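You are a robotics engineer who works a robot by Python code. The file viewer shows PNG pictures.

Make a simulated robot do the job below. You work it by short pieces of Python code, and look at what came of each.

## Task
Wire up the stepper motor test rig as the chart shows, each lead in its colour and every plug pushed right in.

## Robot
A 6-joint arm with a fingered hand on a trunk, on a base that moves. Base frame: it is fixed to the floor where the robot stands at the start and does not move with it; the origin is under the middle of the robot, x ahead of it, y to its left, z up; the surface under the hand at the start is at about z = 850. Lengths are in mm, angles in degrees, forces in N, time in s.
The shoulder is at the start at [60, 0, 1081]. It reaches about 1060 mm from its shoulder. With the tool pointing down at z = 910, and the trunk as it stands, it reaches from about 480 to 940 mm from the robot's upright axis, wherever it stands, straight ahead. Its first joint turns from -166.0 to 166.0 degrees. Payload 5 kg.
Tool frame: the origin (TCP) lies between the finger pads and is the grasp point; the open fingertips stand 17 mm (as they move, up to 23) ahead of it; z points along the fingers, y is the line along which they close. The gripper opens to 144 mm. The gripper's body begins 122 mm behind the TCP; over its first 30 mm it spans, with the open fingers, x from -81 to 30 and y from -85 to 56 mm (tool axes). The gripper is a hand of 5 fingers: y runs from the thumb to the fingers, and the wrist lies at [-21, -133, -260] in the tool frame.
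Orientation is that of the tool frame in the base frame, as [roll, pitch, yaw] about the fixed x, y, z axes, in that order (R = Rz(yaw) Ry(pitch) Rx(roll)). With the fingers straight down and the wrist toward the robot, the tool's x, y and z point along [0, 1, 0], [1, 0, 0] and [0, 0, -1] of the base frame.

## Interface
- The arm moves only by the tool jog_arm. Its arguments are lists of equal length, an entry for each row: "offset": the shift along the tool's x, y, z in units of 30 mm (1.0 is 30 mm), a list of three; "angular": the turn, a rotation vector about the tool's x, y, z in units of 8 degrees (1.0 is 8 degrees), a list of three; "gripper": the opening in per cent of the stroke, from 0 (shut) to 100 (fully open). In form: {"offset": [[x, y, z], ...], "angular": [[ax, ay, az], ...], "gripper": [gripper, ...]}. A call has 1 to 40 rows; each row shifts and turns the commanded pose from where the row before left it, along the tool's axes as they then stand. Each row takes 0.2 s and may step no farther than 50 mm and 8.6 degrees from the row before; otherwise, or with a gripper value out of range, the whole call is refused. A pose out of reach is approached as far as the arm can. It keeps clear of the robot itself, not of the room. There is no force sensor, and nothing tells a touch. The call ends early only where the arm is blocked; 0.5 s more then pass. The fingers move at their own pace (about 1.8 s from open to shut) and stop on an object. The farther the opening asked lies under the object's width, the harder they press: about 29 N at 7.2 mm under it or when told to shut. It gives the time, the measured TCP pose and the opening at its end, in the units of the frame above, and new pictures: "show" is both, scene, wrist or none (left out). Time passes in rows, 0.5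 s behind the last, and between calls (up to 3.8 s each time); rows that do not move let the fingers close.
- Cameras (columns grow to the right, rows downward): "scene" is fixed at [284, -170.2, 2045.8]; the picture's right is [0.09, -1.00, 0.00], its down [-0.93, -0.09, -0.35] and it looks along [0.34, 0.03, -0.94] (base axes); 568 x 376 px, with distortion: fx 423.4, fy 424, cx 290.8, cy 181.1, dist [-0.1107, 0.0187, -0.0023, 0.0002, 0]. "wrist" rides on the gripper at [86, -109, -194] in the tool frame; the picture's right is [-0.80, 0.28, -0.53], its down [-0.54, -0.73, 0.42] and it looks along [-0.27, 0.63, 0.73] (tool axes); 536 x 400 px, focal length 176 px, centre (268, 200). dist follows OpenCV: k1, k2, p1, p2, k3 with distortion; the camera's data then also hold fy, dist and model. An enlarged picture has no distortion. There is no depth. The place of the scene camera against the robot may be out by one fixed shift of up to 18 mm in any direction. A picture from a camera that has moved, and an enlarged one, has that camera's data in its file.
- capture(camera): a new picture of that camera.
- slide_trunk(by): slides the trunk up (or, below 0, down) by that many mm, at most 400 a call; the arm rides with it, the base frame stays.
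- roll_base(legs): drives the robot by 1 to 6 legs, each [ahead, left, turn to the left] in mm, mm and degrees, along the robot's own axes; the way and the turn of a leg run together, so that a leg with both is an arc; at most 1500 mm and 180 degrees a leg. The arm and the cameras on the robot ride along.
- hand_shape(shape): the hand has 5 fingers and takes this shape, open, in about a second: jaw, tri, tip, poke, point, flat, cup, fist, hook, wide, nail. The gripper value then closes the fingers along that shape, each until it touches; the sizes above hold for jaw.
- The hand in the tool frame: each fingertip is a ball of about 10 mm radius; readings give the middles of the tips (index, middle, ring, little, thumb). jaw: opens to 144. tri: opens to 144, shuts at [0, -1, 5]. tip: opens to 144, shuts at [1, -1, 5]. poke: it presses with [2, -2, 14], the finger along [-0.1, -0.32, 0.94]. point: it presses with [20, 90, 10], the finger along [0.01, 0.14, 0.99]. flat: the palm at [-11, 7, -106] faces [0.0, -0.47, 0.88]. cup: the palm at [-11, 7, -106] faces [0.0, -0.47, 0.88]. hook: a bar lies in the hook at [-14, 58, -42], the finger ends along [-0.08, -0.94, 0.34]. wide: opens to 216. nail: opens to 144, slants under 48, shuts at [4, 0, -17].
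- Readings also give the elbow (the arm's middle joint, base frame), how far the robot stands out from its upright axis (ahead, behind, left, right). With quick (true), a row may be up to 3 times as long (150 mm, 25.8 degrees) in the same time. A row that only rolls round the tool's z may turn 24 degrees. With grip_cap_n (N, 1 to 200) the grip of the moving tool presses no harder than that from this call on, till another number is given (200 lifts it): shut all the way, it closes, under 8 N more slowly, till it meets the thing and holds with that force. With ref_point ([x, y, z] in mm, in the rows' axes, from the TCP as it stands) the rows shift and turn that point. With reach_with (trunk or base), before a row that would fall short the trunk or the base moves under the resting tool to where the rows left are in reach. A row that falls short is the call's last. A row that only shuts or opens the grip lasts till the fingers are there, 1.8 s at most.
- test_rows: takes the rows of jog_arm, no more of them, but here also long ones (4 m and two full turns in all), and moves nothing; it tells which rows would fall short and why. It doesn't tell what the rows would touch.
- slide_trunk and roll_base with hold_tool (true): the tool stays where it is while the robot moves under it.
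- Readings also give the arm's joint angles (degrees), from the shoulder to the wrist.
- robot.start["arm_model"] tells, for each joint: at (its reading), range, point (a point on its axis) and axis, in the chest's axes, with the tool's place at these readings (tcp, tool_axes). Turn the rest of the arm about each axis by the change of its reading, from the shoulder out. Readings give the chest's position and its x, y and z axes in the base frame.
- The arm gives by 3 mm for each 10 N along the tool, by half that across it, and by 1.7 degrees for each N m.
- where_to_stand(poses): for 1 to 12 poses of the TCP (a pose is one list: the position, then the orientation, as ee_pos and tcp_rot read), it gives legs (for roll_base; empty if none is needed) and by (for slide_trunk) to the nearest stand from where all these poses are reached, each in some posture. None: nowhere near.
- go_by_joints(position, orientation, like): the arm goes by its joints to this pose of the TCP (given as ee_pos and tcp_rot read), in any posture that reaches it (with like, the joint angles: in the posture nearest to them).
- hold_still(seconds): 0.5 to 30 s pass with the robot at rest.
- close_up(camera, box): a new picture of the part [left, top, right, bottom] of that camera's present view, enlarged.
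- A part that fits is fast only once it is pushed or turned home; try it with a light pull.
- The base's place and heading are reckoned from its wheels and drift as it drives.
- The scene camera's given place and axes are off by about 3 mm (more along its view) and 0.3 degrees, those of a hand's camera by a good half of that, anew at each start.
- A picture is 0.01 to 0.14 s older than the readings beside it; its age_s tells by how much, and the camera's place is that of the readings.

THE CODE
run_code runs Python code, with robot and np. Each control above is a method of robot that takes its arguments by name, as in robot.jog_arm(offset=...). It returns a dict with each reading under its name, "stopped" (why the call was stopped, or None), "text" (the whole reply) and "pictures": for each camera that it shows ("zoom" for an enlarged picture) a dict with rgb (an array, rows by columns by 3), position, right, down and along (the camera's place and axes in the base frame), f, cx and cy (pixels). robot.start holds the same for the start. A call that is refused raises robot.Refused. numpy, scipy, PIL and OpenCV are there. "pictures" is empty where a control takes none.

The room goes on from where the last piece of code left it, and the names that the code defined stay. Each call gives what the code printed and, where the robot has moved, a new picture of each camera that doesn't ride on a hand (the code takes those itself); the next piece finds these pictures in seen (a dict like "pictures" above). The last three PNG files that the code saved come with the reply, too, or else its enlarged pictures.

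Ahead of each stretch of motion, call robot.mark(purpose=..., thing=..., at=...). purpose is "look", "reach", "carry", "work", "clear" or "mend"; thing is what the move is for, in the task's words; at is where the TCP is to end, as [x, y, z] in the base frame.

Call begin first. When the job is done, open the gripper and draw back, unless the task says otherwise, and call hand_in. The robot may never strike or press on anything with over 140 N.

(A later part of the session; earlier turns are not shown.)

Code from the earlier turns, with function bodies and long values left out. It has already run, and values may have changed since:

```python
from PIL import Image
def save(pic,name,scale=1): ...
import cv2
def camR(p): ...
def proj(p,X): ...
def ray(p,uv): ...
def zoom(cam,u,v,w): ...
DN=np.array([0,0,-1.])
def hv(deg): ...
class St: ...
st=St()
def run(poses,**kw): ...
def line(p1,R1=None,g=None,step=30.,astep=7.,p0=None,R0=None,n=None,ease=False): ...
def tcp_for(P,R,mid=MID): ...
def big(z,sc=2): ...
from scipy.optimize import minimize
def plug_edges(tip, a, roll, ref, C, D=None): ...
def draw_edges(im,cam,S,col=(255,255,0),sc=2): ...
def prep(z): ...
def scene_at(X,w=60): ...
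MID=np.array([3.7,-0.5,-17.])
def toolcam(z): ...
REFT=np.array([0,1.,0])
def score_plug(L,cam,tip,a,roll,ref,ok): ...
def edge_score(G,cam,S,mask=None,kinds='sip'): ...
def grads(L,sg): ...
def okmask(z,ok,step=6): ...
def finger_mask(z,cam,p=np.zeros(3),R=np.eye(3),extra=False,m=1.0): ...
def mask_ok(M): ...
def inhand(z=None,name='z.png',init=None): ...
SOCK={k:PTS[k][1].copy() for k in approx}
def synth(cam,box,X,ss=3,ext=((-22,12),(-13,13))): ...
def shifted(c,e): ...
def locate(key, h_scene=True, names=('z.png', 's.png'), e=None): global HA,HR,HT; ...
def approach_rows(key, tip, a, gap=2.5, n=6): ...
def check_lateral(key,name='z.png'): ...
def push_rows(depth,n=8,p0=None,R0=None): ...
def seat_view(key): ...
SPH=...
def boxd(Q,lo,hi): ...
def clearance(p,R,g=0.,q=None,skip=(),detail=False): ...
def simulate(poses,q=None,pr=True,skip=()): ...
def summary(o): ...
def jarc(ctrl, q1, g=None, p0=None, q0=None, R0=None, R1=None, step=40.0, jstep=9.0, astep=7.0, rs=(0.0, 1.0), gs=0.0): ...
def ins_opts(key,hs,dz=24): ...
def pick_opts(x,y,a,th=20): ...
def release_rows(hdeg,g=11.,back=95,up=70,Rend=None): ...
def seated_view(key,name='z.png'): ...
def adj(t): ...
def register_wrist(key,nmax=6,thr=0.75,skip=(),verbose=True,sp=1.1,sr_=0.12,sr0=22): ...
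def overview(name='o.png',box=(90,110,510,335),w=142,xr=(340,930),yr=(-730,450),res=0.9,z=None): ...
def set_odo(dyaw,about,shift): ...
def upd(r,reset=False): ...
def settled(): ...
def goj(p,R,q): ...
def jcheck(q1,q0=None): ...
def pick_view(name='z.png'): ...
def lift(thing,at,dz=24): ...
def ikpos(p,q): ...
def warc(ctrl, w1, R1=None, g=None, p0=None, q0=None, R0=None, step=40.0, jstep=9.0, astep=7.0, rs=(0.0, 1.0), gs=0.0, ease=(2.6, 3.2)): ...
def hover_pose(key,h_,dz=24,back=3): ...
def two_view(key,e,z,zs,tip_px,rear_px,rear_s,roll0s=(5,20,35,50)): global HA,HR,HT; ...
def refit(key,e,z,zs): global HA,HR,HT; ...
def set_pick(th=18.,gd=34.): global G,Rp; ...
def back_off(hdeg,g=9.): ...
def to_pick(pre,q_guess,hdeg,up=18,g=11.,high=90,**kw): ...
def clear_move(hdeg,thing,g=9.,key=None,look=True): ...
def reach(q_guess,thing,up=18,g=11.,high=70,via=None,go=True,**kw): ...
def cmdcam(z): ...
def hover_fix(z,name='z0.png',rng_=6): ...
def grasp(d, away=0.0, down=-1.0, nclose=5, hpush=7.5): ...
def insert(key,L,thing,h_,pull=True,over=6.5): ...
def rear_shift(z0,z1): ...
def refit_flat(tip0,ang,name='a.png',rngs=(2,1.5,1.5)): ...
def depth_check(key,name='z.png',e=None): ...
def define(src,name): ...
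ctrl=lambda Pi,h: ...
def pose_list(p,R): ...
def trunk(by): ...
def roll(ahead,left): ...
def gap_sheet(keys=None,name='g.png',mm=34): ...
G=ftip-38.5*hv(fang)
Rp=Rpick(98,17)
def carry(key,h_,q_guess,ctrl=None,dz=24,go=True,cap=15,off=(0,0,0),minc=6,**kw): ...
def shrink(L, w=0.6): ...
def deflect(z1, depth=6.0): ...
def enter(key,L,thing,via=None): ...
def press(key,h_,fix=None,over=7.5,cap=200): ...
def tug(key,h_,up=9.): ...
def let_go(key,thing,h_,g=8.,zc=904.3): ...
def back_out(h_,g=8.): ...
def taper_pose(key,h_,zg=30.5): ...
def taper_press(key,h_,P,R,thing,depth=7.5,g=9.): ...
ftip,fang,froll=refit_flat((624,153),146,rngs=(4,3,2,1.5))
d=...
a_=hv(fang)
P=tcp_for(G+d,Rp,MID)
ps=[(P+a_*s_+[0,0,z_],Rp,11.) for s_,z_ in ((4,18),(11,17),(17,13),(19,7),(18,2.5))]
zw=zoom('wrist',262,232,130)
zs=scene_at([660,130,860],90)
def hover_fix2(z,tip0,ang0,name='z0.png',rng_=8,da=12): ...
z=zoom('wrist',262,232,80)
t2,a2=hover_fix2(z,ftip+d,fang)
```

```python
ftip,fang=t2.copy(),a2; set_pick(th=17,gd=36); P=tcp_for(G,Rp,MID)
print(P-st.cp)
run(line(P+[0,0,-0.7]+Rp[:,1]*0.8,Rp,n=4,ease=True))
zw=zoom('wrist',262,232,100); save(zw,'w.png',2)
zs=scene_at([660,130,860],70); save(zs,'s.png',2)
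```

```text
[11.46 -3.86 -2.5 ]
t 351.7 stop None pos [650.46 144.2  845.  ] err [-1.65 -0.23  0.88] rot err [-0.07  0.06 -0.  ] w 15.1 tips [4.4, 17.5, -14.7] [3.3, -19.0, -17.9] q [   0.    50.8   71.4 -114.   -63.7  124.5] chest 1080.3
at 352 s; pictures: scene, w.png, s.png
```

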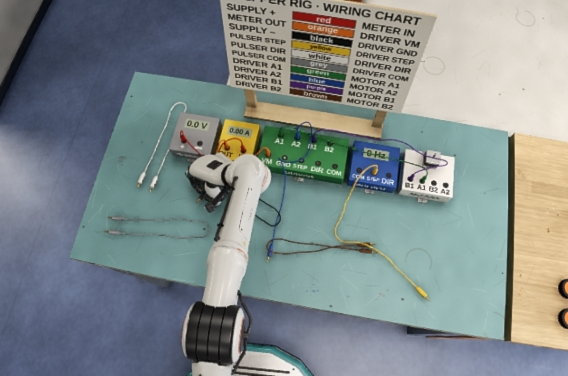

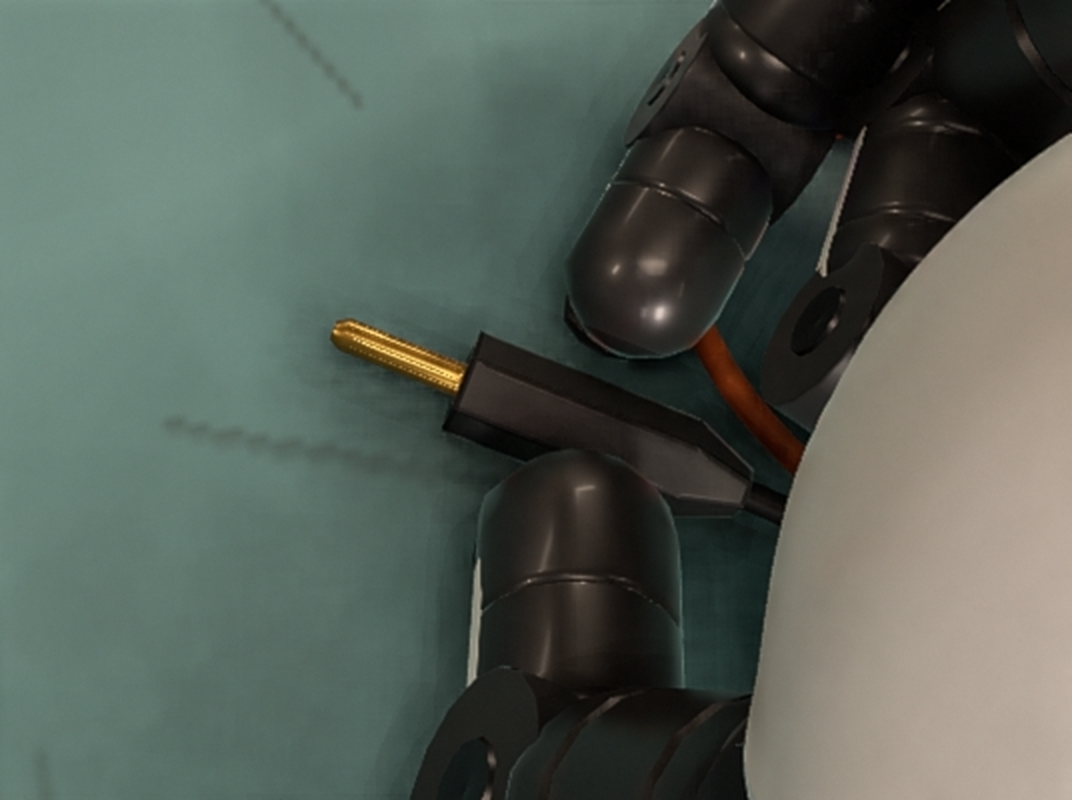

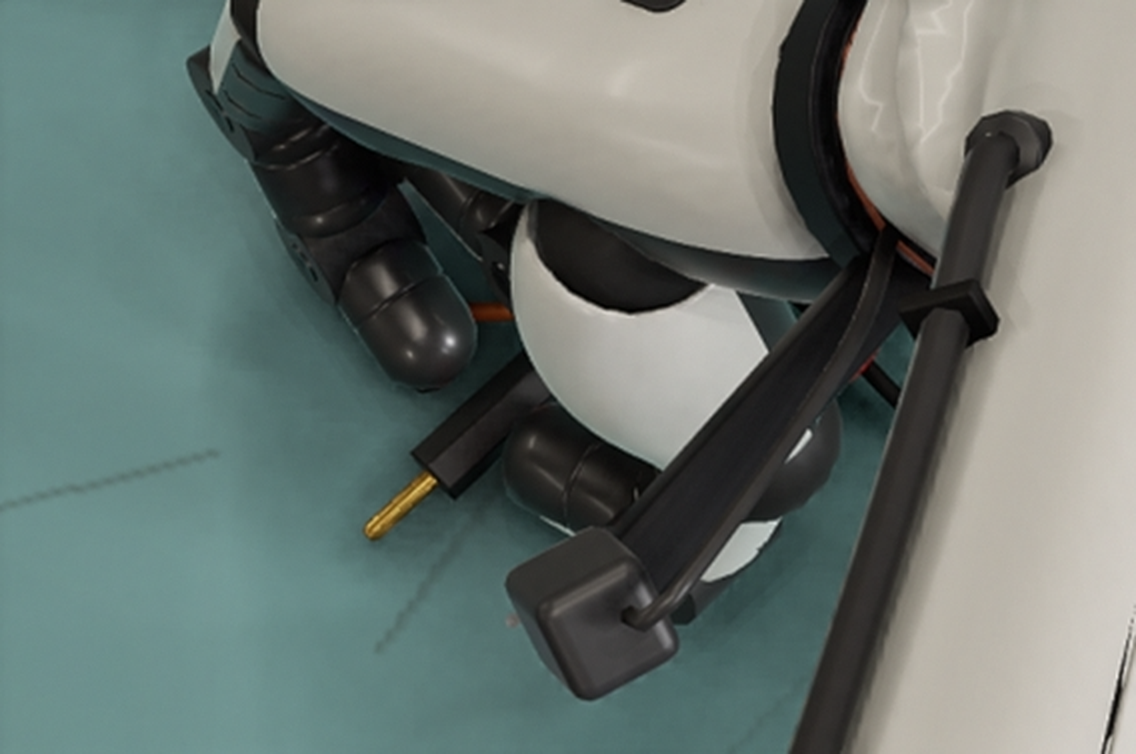

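```python
run([(st.cp,st.cR,0.)]*5,grip_cap_n=5)
save(zoom('wrist',262,232,100),'z1.png',2)
lift('black plug',SOCK['S-']+[-20,0,40]); HT,HA,HR=inhand()
save(zoom('wrist',262,232,200),'w.png',2)
```

```text
t 353.4 stop None pos [650.65 144.6  846.1 ] err [-1.45  0.17  1.98] rot err [-0.07  0.06 -0.  ] w 2.8 tips [5.2, 9.9, -15.8] [3.0, -15.6, -17.7] q [   0.    50.7   71.4 -114.   -63.7  124.5] chest 1080.3
t 354.4 stop None pos [652.26 143.11 869.1 ] err [ 0.15 -1.33  0.98] rot err [-0.07  0.06 -0.  ] w 2.7 tips [5.2, 9.9, -15.8] [3.0, -15.6, -17.7] q [   0.1   49.    71.  -114.6  -65.4  127. ] chest 1080.3
in hand: score 1937 tip [33.09 -1.43  0.82] a [0.955, -0.008, 0.295] theta 17.2 roll 27.9 grip at 30.2
at 354 s; pictures: scene, z1.png, z.png, w.png
```

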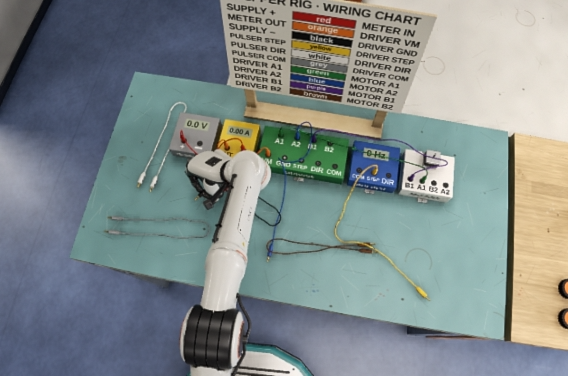

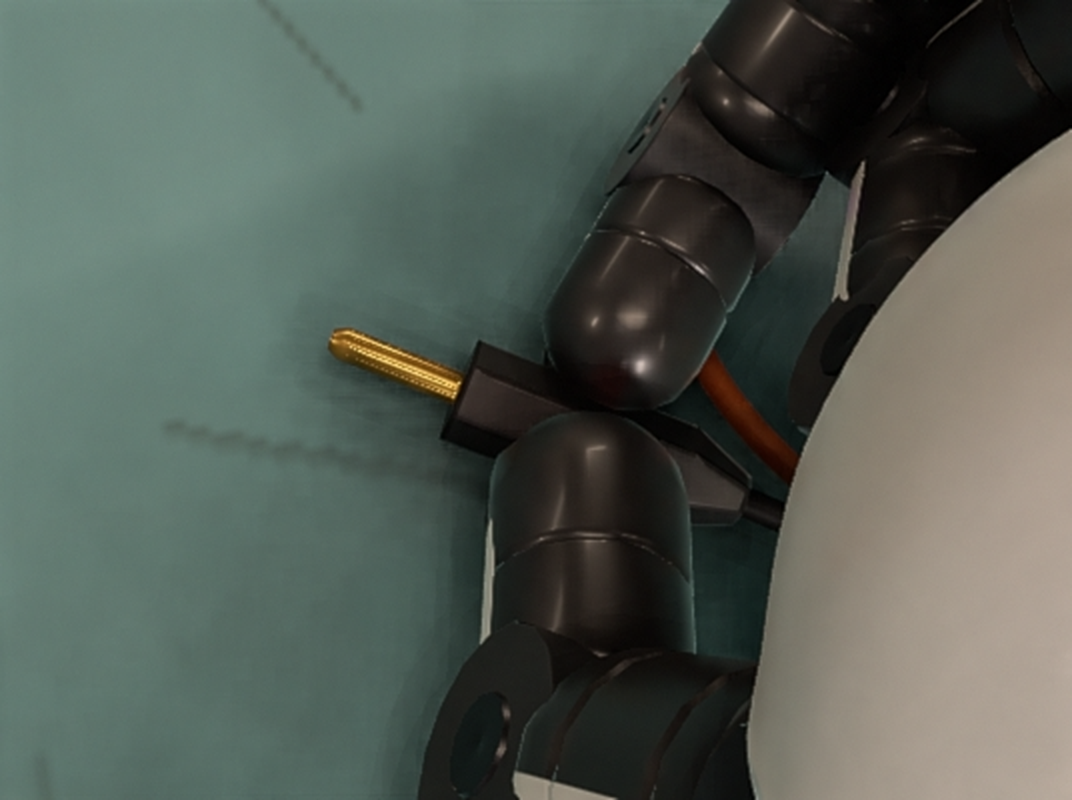

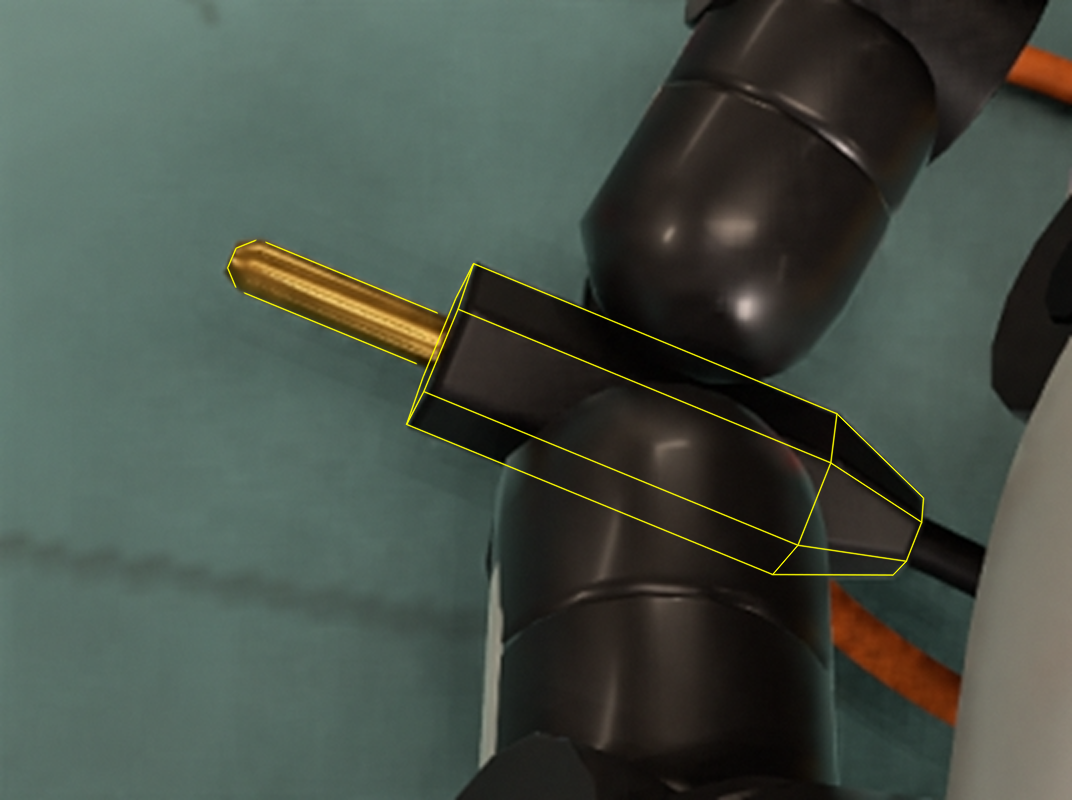

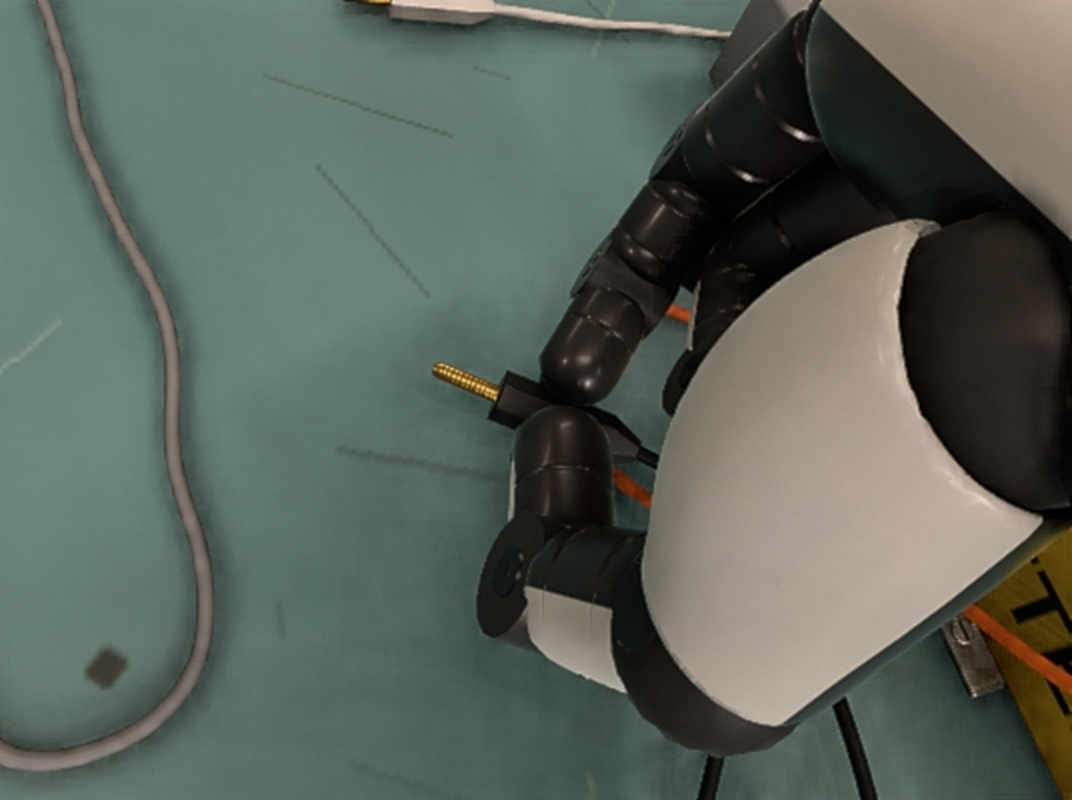

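```python
ins_opts('S-',[0,8,15])
carry('S-',8,[15,60,60,-65,-78,0],ctrl=lambda Pi,h:[st.cp+[-5,5,90],Pi-h*90+[0,0,60]],go=False)
print([np.round(p[0]).tolist() for p in st.ps])
```

```text
S- 0 [[-6, 44, 91, 117, 49, 120], [-6, 44, 91, -37, -49, -34]] {'bench': (np.float64(16.0), 24), 'boxes': (np.float64(5.6), 6), 'S+': (np.float64(4.5), 7), 'MOUT': (np.float64(24.2), 1)}
S- 8 [[-3, 46, 87, 101, 56, 127], [-3, 46, 87, -49, -56, -23]] {'bench': (np.float64(16.0), 24), 'boxes': (np.float64(5.6), 6), 'S+': (np.float64(10.6), 7), 'MOUT': (np.float64(21.3), 2)}
S- 15 [[-1, 49, 81, -57, -63, -15], [-1, 49, 81, 89, 63, 131]] {'bench': (np.float64(16.0), 24), 'boxes': (np.float64(5.6), 6), 'S+': (np.float64(15.9), 7), 'MOUT': (np.float64(16.9), 2)}
seated: {'bench': (np.float64(20.5), 24), 'boxes': (np.float64(5.1), 1), 'S+': (np.float64(12.6), 7), 'MOUT': (np.float64(23.7), 2)} [ -3.  50.  86. -47. -57. -24.]
{'ok': True, 'n': 20, 'maxstep': np.float64(8.5), 'travel': 150, 'sv': 63, 'clr': [(31, 'boxes'), (60, 'boxes'), (78, 'bench'), (92, 'bench'), (99, 'boxes'), (92, 'boxes'), (84, 'boxes'), (70, 'MOUT'), (54, 'MOUT'), (36, 'S+')], 'q': array([ -3.,  45.,  87., -51., -55., -21.])}
NOT RUN
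[[652.0, 145.0, 880.0], [653.0, 146.0, 894.0], [655.0, 147.0, 908.0], [658.0, 148.0, 920.0], [662.0, 150.0, 931.0], [667.0, 151.0, 940.0], [672.0, 152.0, 949.0], [678.0, 153.0, 956.0], [685.0, 155.0, 963.0], [692.0, 156.0, 969.0], [701.0, 158.0, 974.0], [710.0, 159.0, 977.0], [719.0, 161.0, 980.0], [729.0, 163.0, 981.0], [740.0, 164.0, 981.0], [752.0, 166.0, 980.0], [765.0, 168.0, 976.0], [779.0, 170.0, 971.0], [794.0, 172.0, 963.0], [804.0, 174.0, 957.0]]
at 354 s; pictures: none, as the robot has not moved
```

```python
if carry('S-',10,[-3,46,87,-49,-56,-23],ctrl=lambda Pi,h:[st.cp+[-5,5,90],Pi-h*90+[0,0,60]]): LW,LB=locate('S-')
```

```text
seated: {'bench': (np.float64(20.5), 24), 'boxes': (np.float64(5.1), 1), 'S+': (np.float64(14.0), 7), 'MOUT': (np.float64(22.2), 2)} [ -2.  50.  85. -50. -59. -22.]
{'ok': True, 'n': 20, 'maxstep': np.float64(8.4), 'travel': 148, 'sv': 63, 'clr': [(31, 'boxes'), (60, 'boxes'), (78, 'bench'), (92, 'bench'), (99, 'boxes'), (91, 'boxes'), (83, 'boxes'), (69, 'MOUT'), (53, 'MOUT'), (37, 'S+')], 'q': array([ -2.,  46.,  86., -53., -57., -18.])}
t 358.7 stop None pos [803.26 174.98 955.3 ] err [-0.2   1.14 -1.66] rot err [-0.14  0.11  0.03] w 0.7 tips [5.5, 10.1, -14.7] [2.9, -14.4, -16.9] q [ -1.9  46.   85.8 -53.3 -57.1 -18.5] chest 1080.3
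register [('S-', 0.4)] e [0. 0. 0. 0. 0. 0.] sd [1.1 1.1 1.1] max res 0.0
in hand: score 2132 tip [33.63 -1.56 -0.8 ] a [0.966, -0.01, 0.259] theta 15.0 roll 34.7 grip at 30.3
wrist only: tip-socket [-6.81  0.82 21.59] axis [-0.039, -0.011, -0.999]
scene: depth shift 3.0 score 281 median 157
both: tip-socket [-4.31  2.8  22.06] axis [-0.033, -0.007, -0.999] tool [32.37 -0.04  1.74]
true tool - commanded [-2.14  1.83 -2.39] [-0.11  0.11  0.05]
at 359 s; pictures: scene, w.png, z.png, s.png
```

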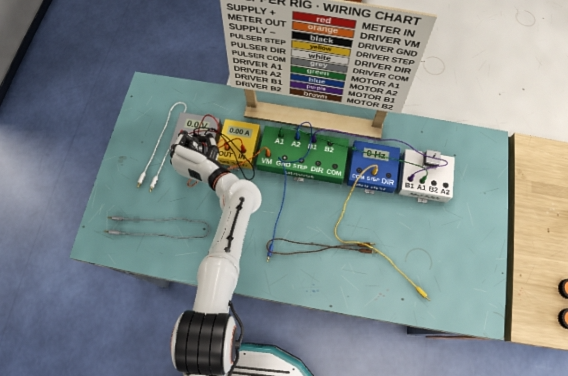

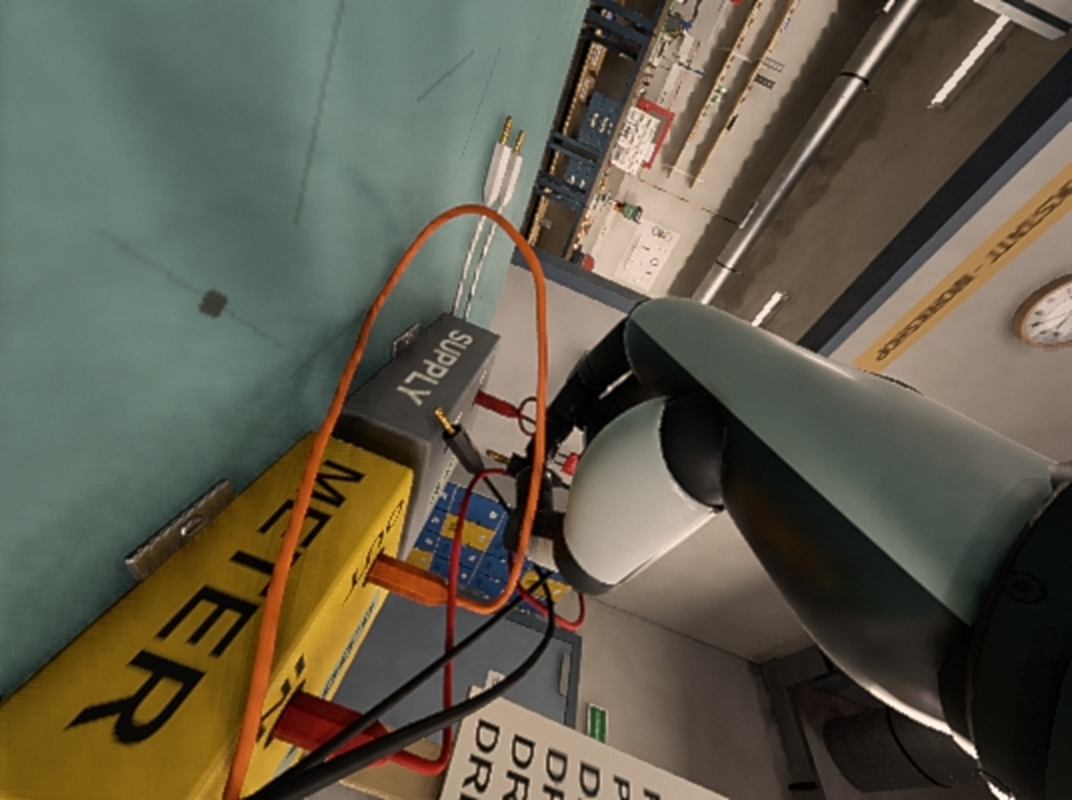

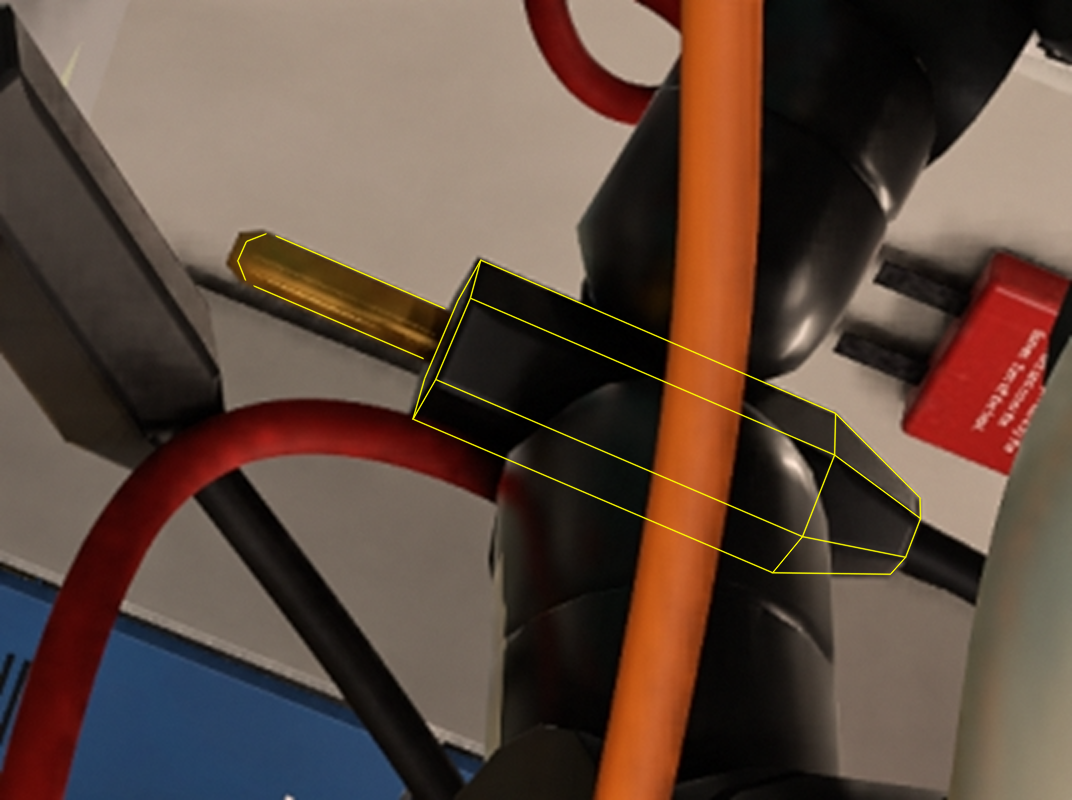

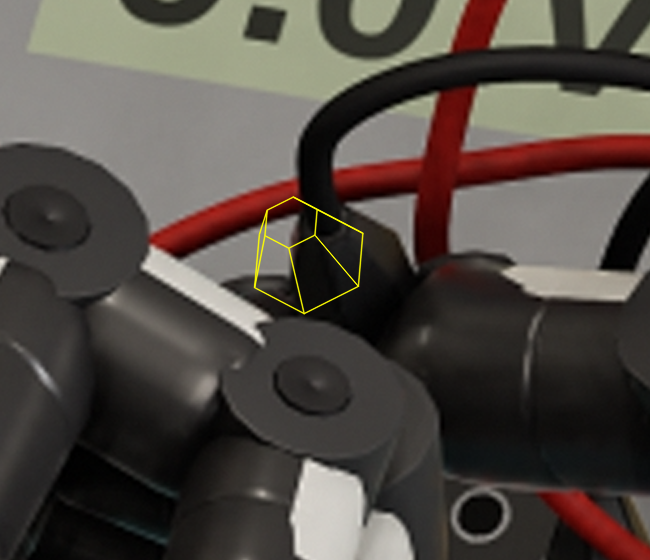

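```python
save(zoom('wrist',255,250,170),'w.png',2)
save(scene_at([790,120,920],85),'s.png',2)
save(scene_at([800,165,930],45),'s2.png',2)
```

```text
at 359 s; pictures: w.png, s.png, s2.png
```

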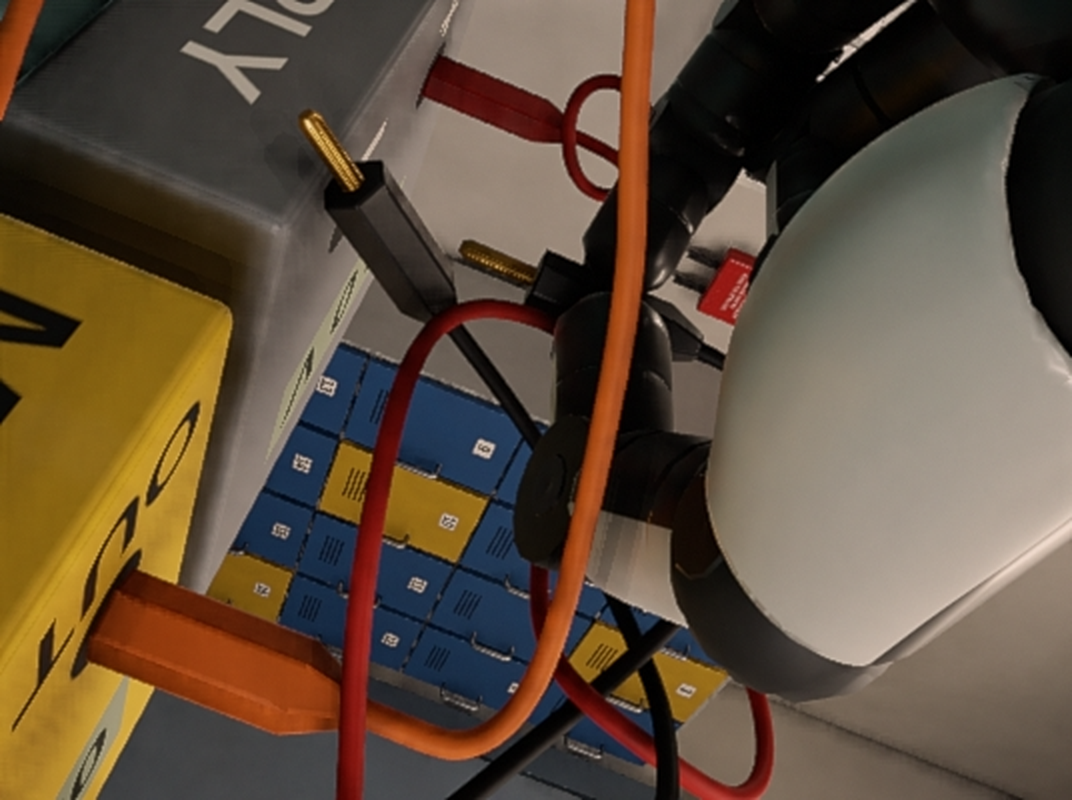

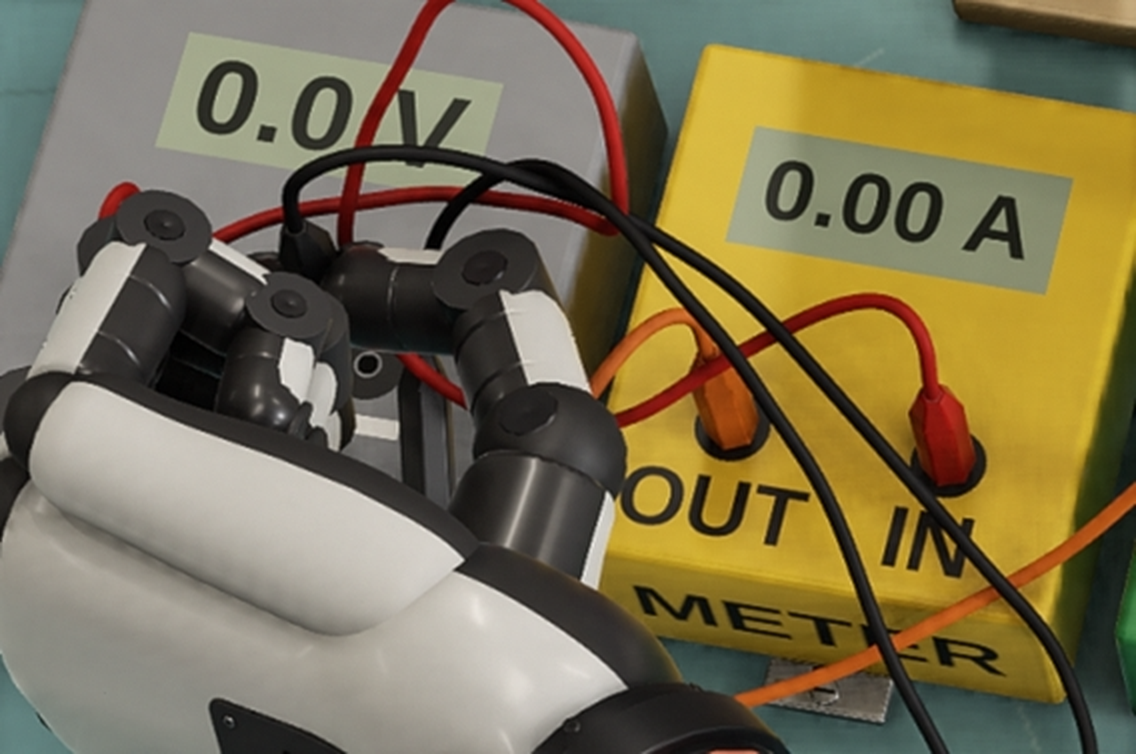

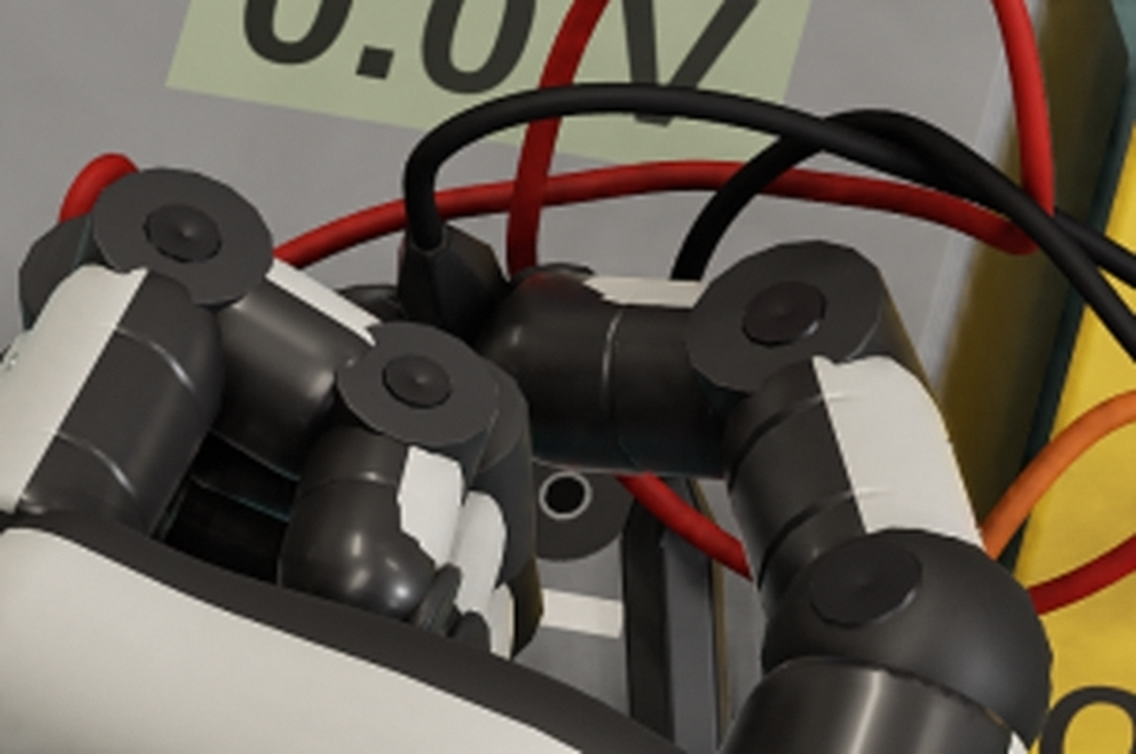

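```python
zw=zoom('wrist',255,250,170); cw=adj(zw); zs=scene_at([800,165,930],45); cs=adj(zs)
print('cam',cw['position'])
# K2 in the wrist picture
best=None
Lw=prep(zw); Ls=prep(zs)
rt,rr=ray(cw,np.array([305,110])/2),ray(cw,np.array([452,325])/2)
rs=ray(cs,np.array([672,640])/2)
for dep in np.arange(120,260,2.):
    T=cw['position']+rt*dep
    for dep2 in np.arange(120,280,1.):
        Rr=cw['position']+rr*dep2
        e1=abs(np.linalg.norm(T-Rr)-53)
        if e1>0.6: continue
        a=(T-Rr)/np.linalg.norm(T-Rr); n=np.cross(a,rs); e2=abs((T-cs['position'])@n/np.linalg.norm(n))
        if e2<1.5: print(np.round(T),np.round(Rr),round(e2,1),proj(cs,T)*2,proj(cs,Rr)*2)
print(SPH)
```

```text
cam [614.99  34.69 929.84]
[743. 147. 895.] [784. 150. 928.] 1.4 [698.78 949.9 ] [678.39 517.37]
[743. 147. 895.] [785. 151. 928.] 1.1 [698.78 949.9 ] [674.84 510.64]
[744. 149. 894.] [785. 151. 928.] 0.9 [690.75 938.92] [674.84 510.64]
[744. 149. 894.] [786. 151. 928.] 0.6 [690.75 938.92] [671.29 503.92]
[746. 150. 894.] [787. 152. 928.] 0.1 [682.74 927.95] [667.75 497.2 ]
[747. 151. 894.] [788. 152. 928.] 0.5 [674.74 917.  ] [664.21 490.48]
[747. 151. 894.] [789. 153. 928.] 0.7 [674.74 917.  ] [660.67 483.77]
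[749. 152. 893.] [789. 153. 928.] 1.1 [666.75 906.06] [660.67 483.77]
[749. 152. 893.] [789. 153. 928.] 1.3 [666.75 906.06] [657.13 477.06]
[774. 174. 886.] [772. 142. 928.] 1.0 [532.7  722.61] [731.82 618.68]
[775. 176. 886.] [773. 142. 928.] 0.0 [524.91 711.96] [728.24 611.9 ]
[775. 176. 886.] [774. 143. 928.] 0.7 [524.91 711.96] [724.67 605.13]
[775. 176. 886.] [774. 143. 928.] 1.3 [524.91 711.96] [721.1  598.36]
[[   3.6  -14.   -17.5   11. ]
 [   4.   -37.   -20.    11.5]
 [   6.   -40.   -40.    11. ]
 [   8.   -43.   -58.    14. ]
 [  10.   -48.   -90.    19. ]
 [   8.   -55.  -125.    22. ]
 [   5.    10.   -15.     9.5]
 [   6.    33.   -24.    10. ]
 [   8.    41.   -38.    10. ]
 [  10.    48.   -52.    11. ]
 [  12.    46.   -74.    11. ]
 [  14.    44.   -95.    14. ]
 [ -14.     5.   -46.    11. ]
 [ -15.    33.   -55.    11. ]
 [ -38.     3.   -58.    11. ]
 [ -40.    28.   -58.    11. ]
 [ -58.   -12.   -78.    10. ]
 [ -64.    12.   -64.    11. ]
 [ -65.    15.  -115.    18. ]
 [ -25.    20.  -115.    25. ]
 [ -60.   -35.  -150.    22. ]
 [ -21.   -45.  -160.    38. ]
 [ -21.   -90.  -205.    42. ]
 [ -21.  -133.  -260.    45. ]
 [  88.  -113.  -202.    19. ]
 [  50.  -112.  -215.    12. ]]
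at 359 s; pictures: 1134_zoom.png, 1135_zoom.png
```

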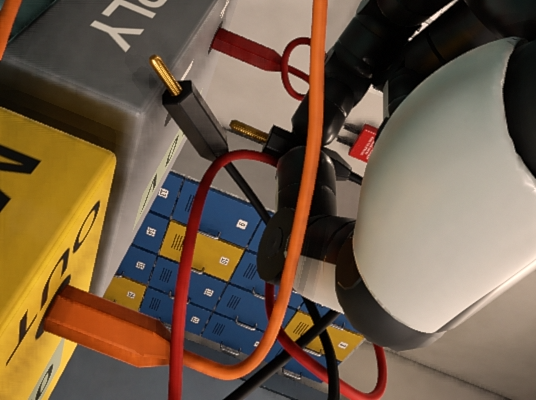

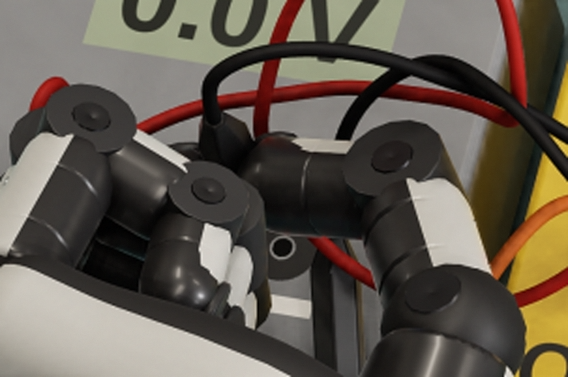

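```python
def scene_xy(tip,a,roll,ref,name='s.png',rng_=5):
    zs=scene_at(tip-a*45,30); cs=adj(zs); Ms=finger_mask(zs,cs,st.pw,st.Rw,True,0.3); G_=grads(prep(zs),0.7)
    ed=lambda x:[s for s in plug_edges(tip+[x[0],x[1],0],a,roll,ref,cs['position']) if (tip+[x[0],x[1],0]-s[0])@a>42 and (tip+[x[0],x[1],0]-s[1])@a>42]
    g=[(i,j) for i in np.arange(-rng_,rng_+.1,.25) for j in np.arange(-rng_,rng_+.1,.25)]; M1=np.ones_like(Ms)
    sc=np.array([edge_score(G_,cs,ed(x),M1,'s') for x in g]); x=g[int(np.argmax(sc))]; print('scene shift',x,round(sc.max()),round(np.median(sc)))
    im=big(zs,3); im=np.clip(255*(im/255.)**0.55,0,255).astype(np.uint8); draw_edges(im,cs,ed(x),sc=3); u,v=(proj(cs,tip-a*45)*3).astype(int)
    Image.fromarray(im[max(v-400,0):v+400,max(u-500,0):u+500]).save(name); return x
x=scene_xy(LW[0],LW[1],HR,st.Rw@REFT)
print(LW[0]+[x[0],x[1],0]-SOCK['S-'])
# seated plugs as landmarks for the wrist camera
def reg_plugs(keys,name='z.png',rng_=3.5):
    w=robot.capture(camera='wrist')['pictures']['wrist']; c0=adj(w); out={}; tl=[]
    for k in keys:
        X=SOCK[k]+[0,0,18]; dep=(X-c0['position'])@c0['along']; z=zoom('wrist',*proj(c0,X),max(40,int(70*176/dep*1.3))); c=adj(z); G_=grads(prep(z),1.0); M=np.ones(z['rgb'].shape[:2],np.float32)
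        r=X-c['position']; r[2]=0; r/=np.linalg.norm(r); n=np.cross(r,DN)
        ed=lambda x:[s for s in plug_edges(SOCK[k]+[0,0,-16]+n*x[0]+[0,0,x[1]],DN,x[2],n,c['position']) if s[2]!='p']
        g=[(i,j,r_) for i in np.arange(-rng_,rng_+.1,.5) for j in np.arange(-rng_,rng_+.1,.5) for r_ in (0,15,30,45)]
        fn=lambda x:-edge_score(G_,c,ed(x),M,'si'); x=np.array(g[int(np.argmin([fn(x) for x in g]))],float)
        x=minimize(fn,x,method='Nelder-Mead',options=dict(initial_simplex=x+np.vstack([np.zeros(3),np.diag([.3,.3,5])]),xatol=.03)).x
        out[k]=(n,x[0],x[1]); print(k,'n',n,'seen off: side',round(x[0],2),'up',round(x[1],2),'score',round(-fn(x)))
        im=big(z); draw_edges(im,c,ed(x)); tl.append(cv2.resize(im,None,fx=.6,fy=.6,interpolation=cv2.INTER_AREA))
    Image.fromarray(np.hstack(tl)).save(name); return out
o_=reg_plugs(['S+','MOUT','MIN'])
```

```text
scene shift (np.float64(2.75), np.float64(-1.5)) 337 87
[-4.06 -0.68 21.59]
S+ n [-0.71  0.71  0.  ] seen off: side 2.33 up -1.38 score 4354
MOUT n [-0.29  0.96  0.  ] seen off: side 1.95 up -2.29 score 3434
MIN n [-0.02  1.    0.  ] seen off: side 1.46 up -2.42 score 2889
at 359 s; pictures: s.png, z.png
```

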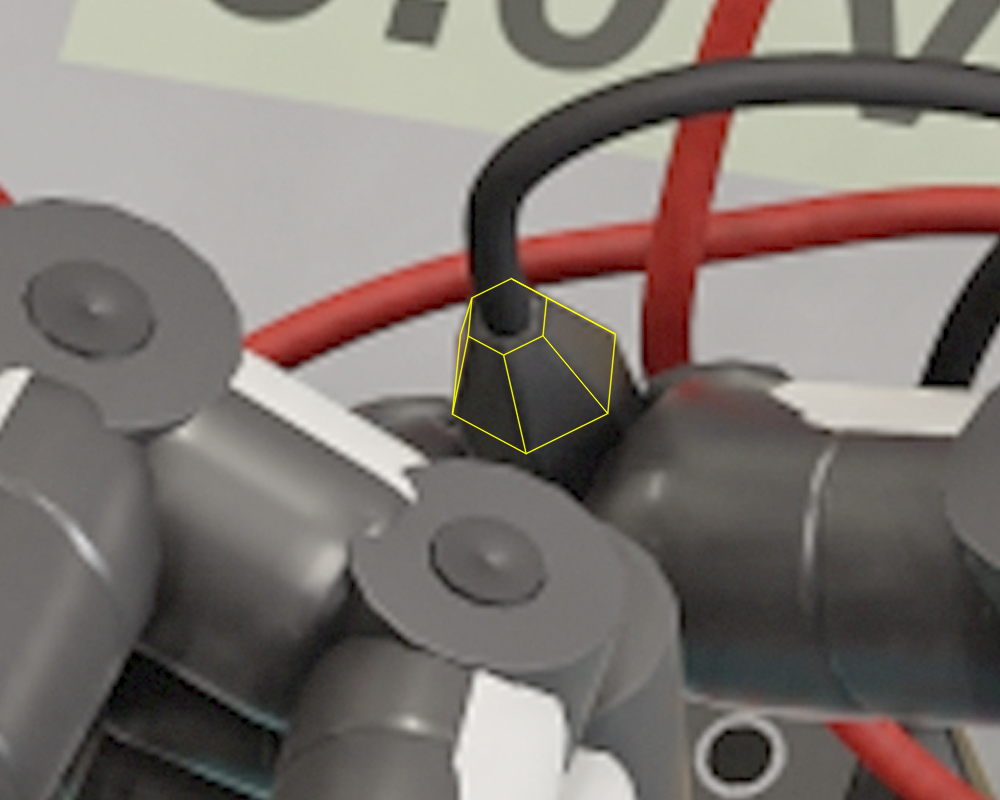

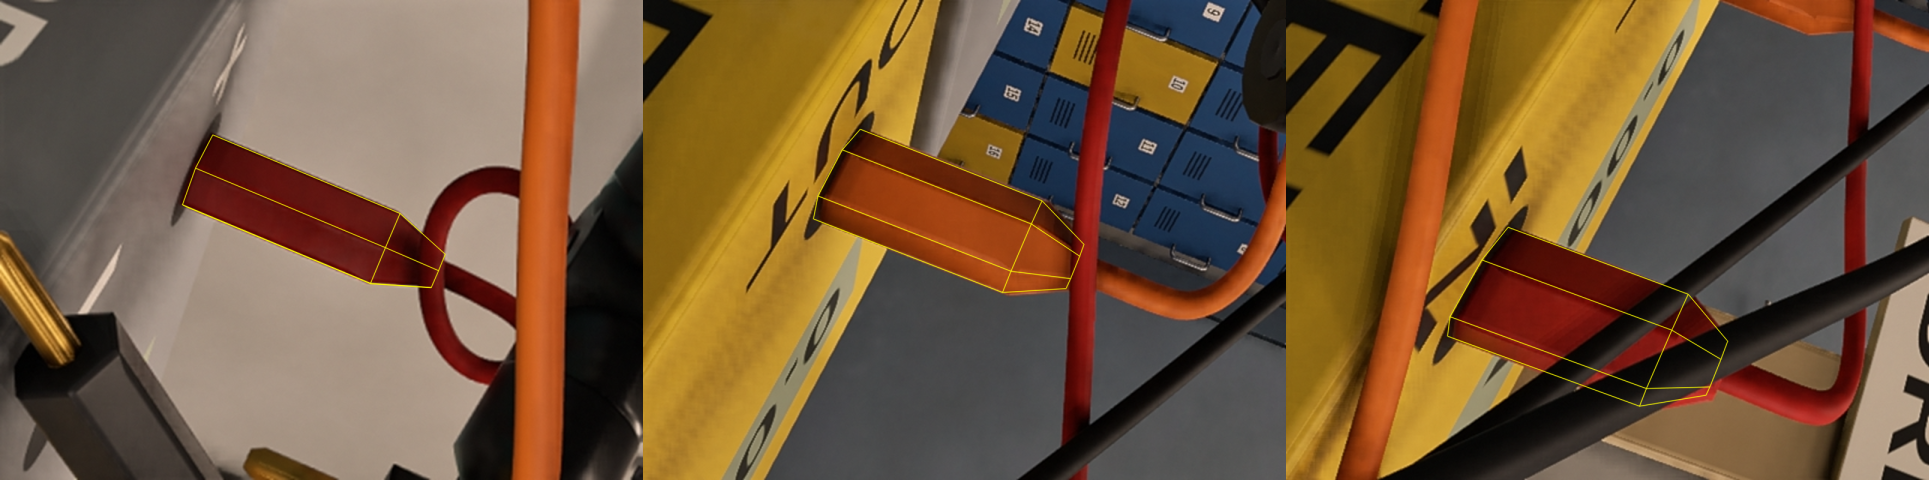

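```python
LW,LB=locate('S-',e=np.array([1.8,-1.6,1.7,0,0,0]))
LS=shrink(LW); print(LS[0]-SOCK['S-'])
if np.linalg.norm(LS[0]-SOCK['S-']-[-5,-0.9,23.3])<1.2:
    ok=enter('S-',LS,'black plug'); print(ok)
    save(zoom('wrist',255,245,120),'w.png',2); save(scene_at([790,150,920],60),'s.png',2)
```

```text
in hand: score 2112 tip [33.62 -1.23 -0.23] a [0.958, 0.006, 0.285] theta 16.6 roll 35.5 grip at 30.4
wrist only: tip-socket [-4.53 -0.36 23.14] axis [-0.014, 0.01, -1.0]
scene: depth shift 1.8 score 516 median 238
both: tip-socket [-3.68  0.3  23.42] axis [-0.024, 0.002, -1.0] tool [33.07 -0.72  0.59]
true tool - commanded [-0.34  0.23 -0.69] [-0.11  0.11  0.05]
depth off nominal 0.84; depth off nominal 0.12; 
[-4.93 -0.67 23.16]
t 361.4 stop None pos [806.86 176.29 927.8 ] err [-0.75  1.71  0.27] rot err [-0.29  0.12  0.1 ] w 1.2 tips [5.5, 10.1, -14.7] [2.8, -13.7, -18.1] q [ -2.   49.7  84.4 -50.  -58.6 -22.6] chest 1080.3
settled [805.87 176.6  929.9 ] err [-1.73  2.02  2.37] rot err [-0.12  0.07  0.15]
hand lag 3.7 plug shift 0.25 -> pin in by 2.5 | give tip,rear,axial [-0.5   0.19  0.16] fix [-0.31  0.39  0.  ]
False
at 361 s; pictures: scene, z1.png, w.png, s.png
```

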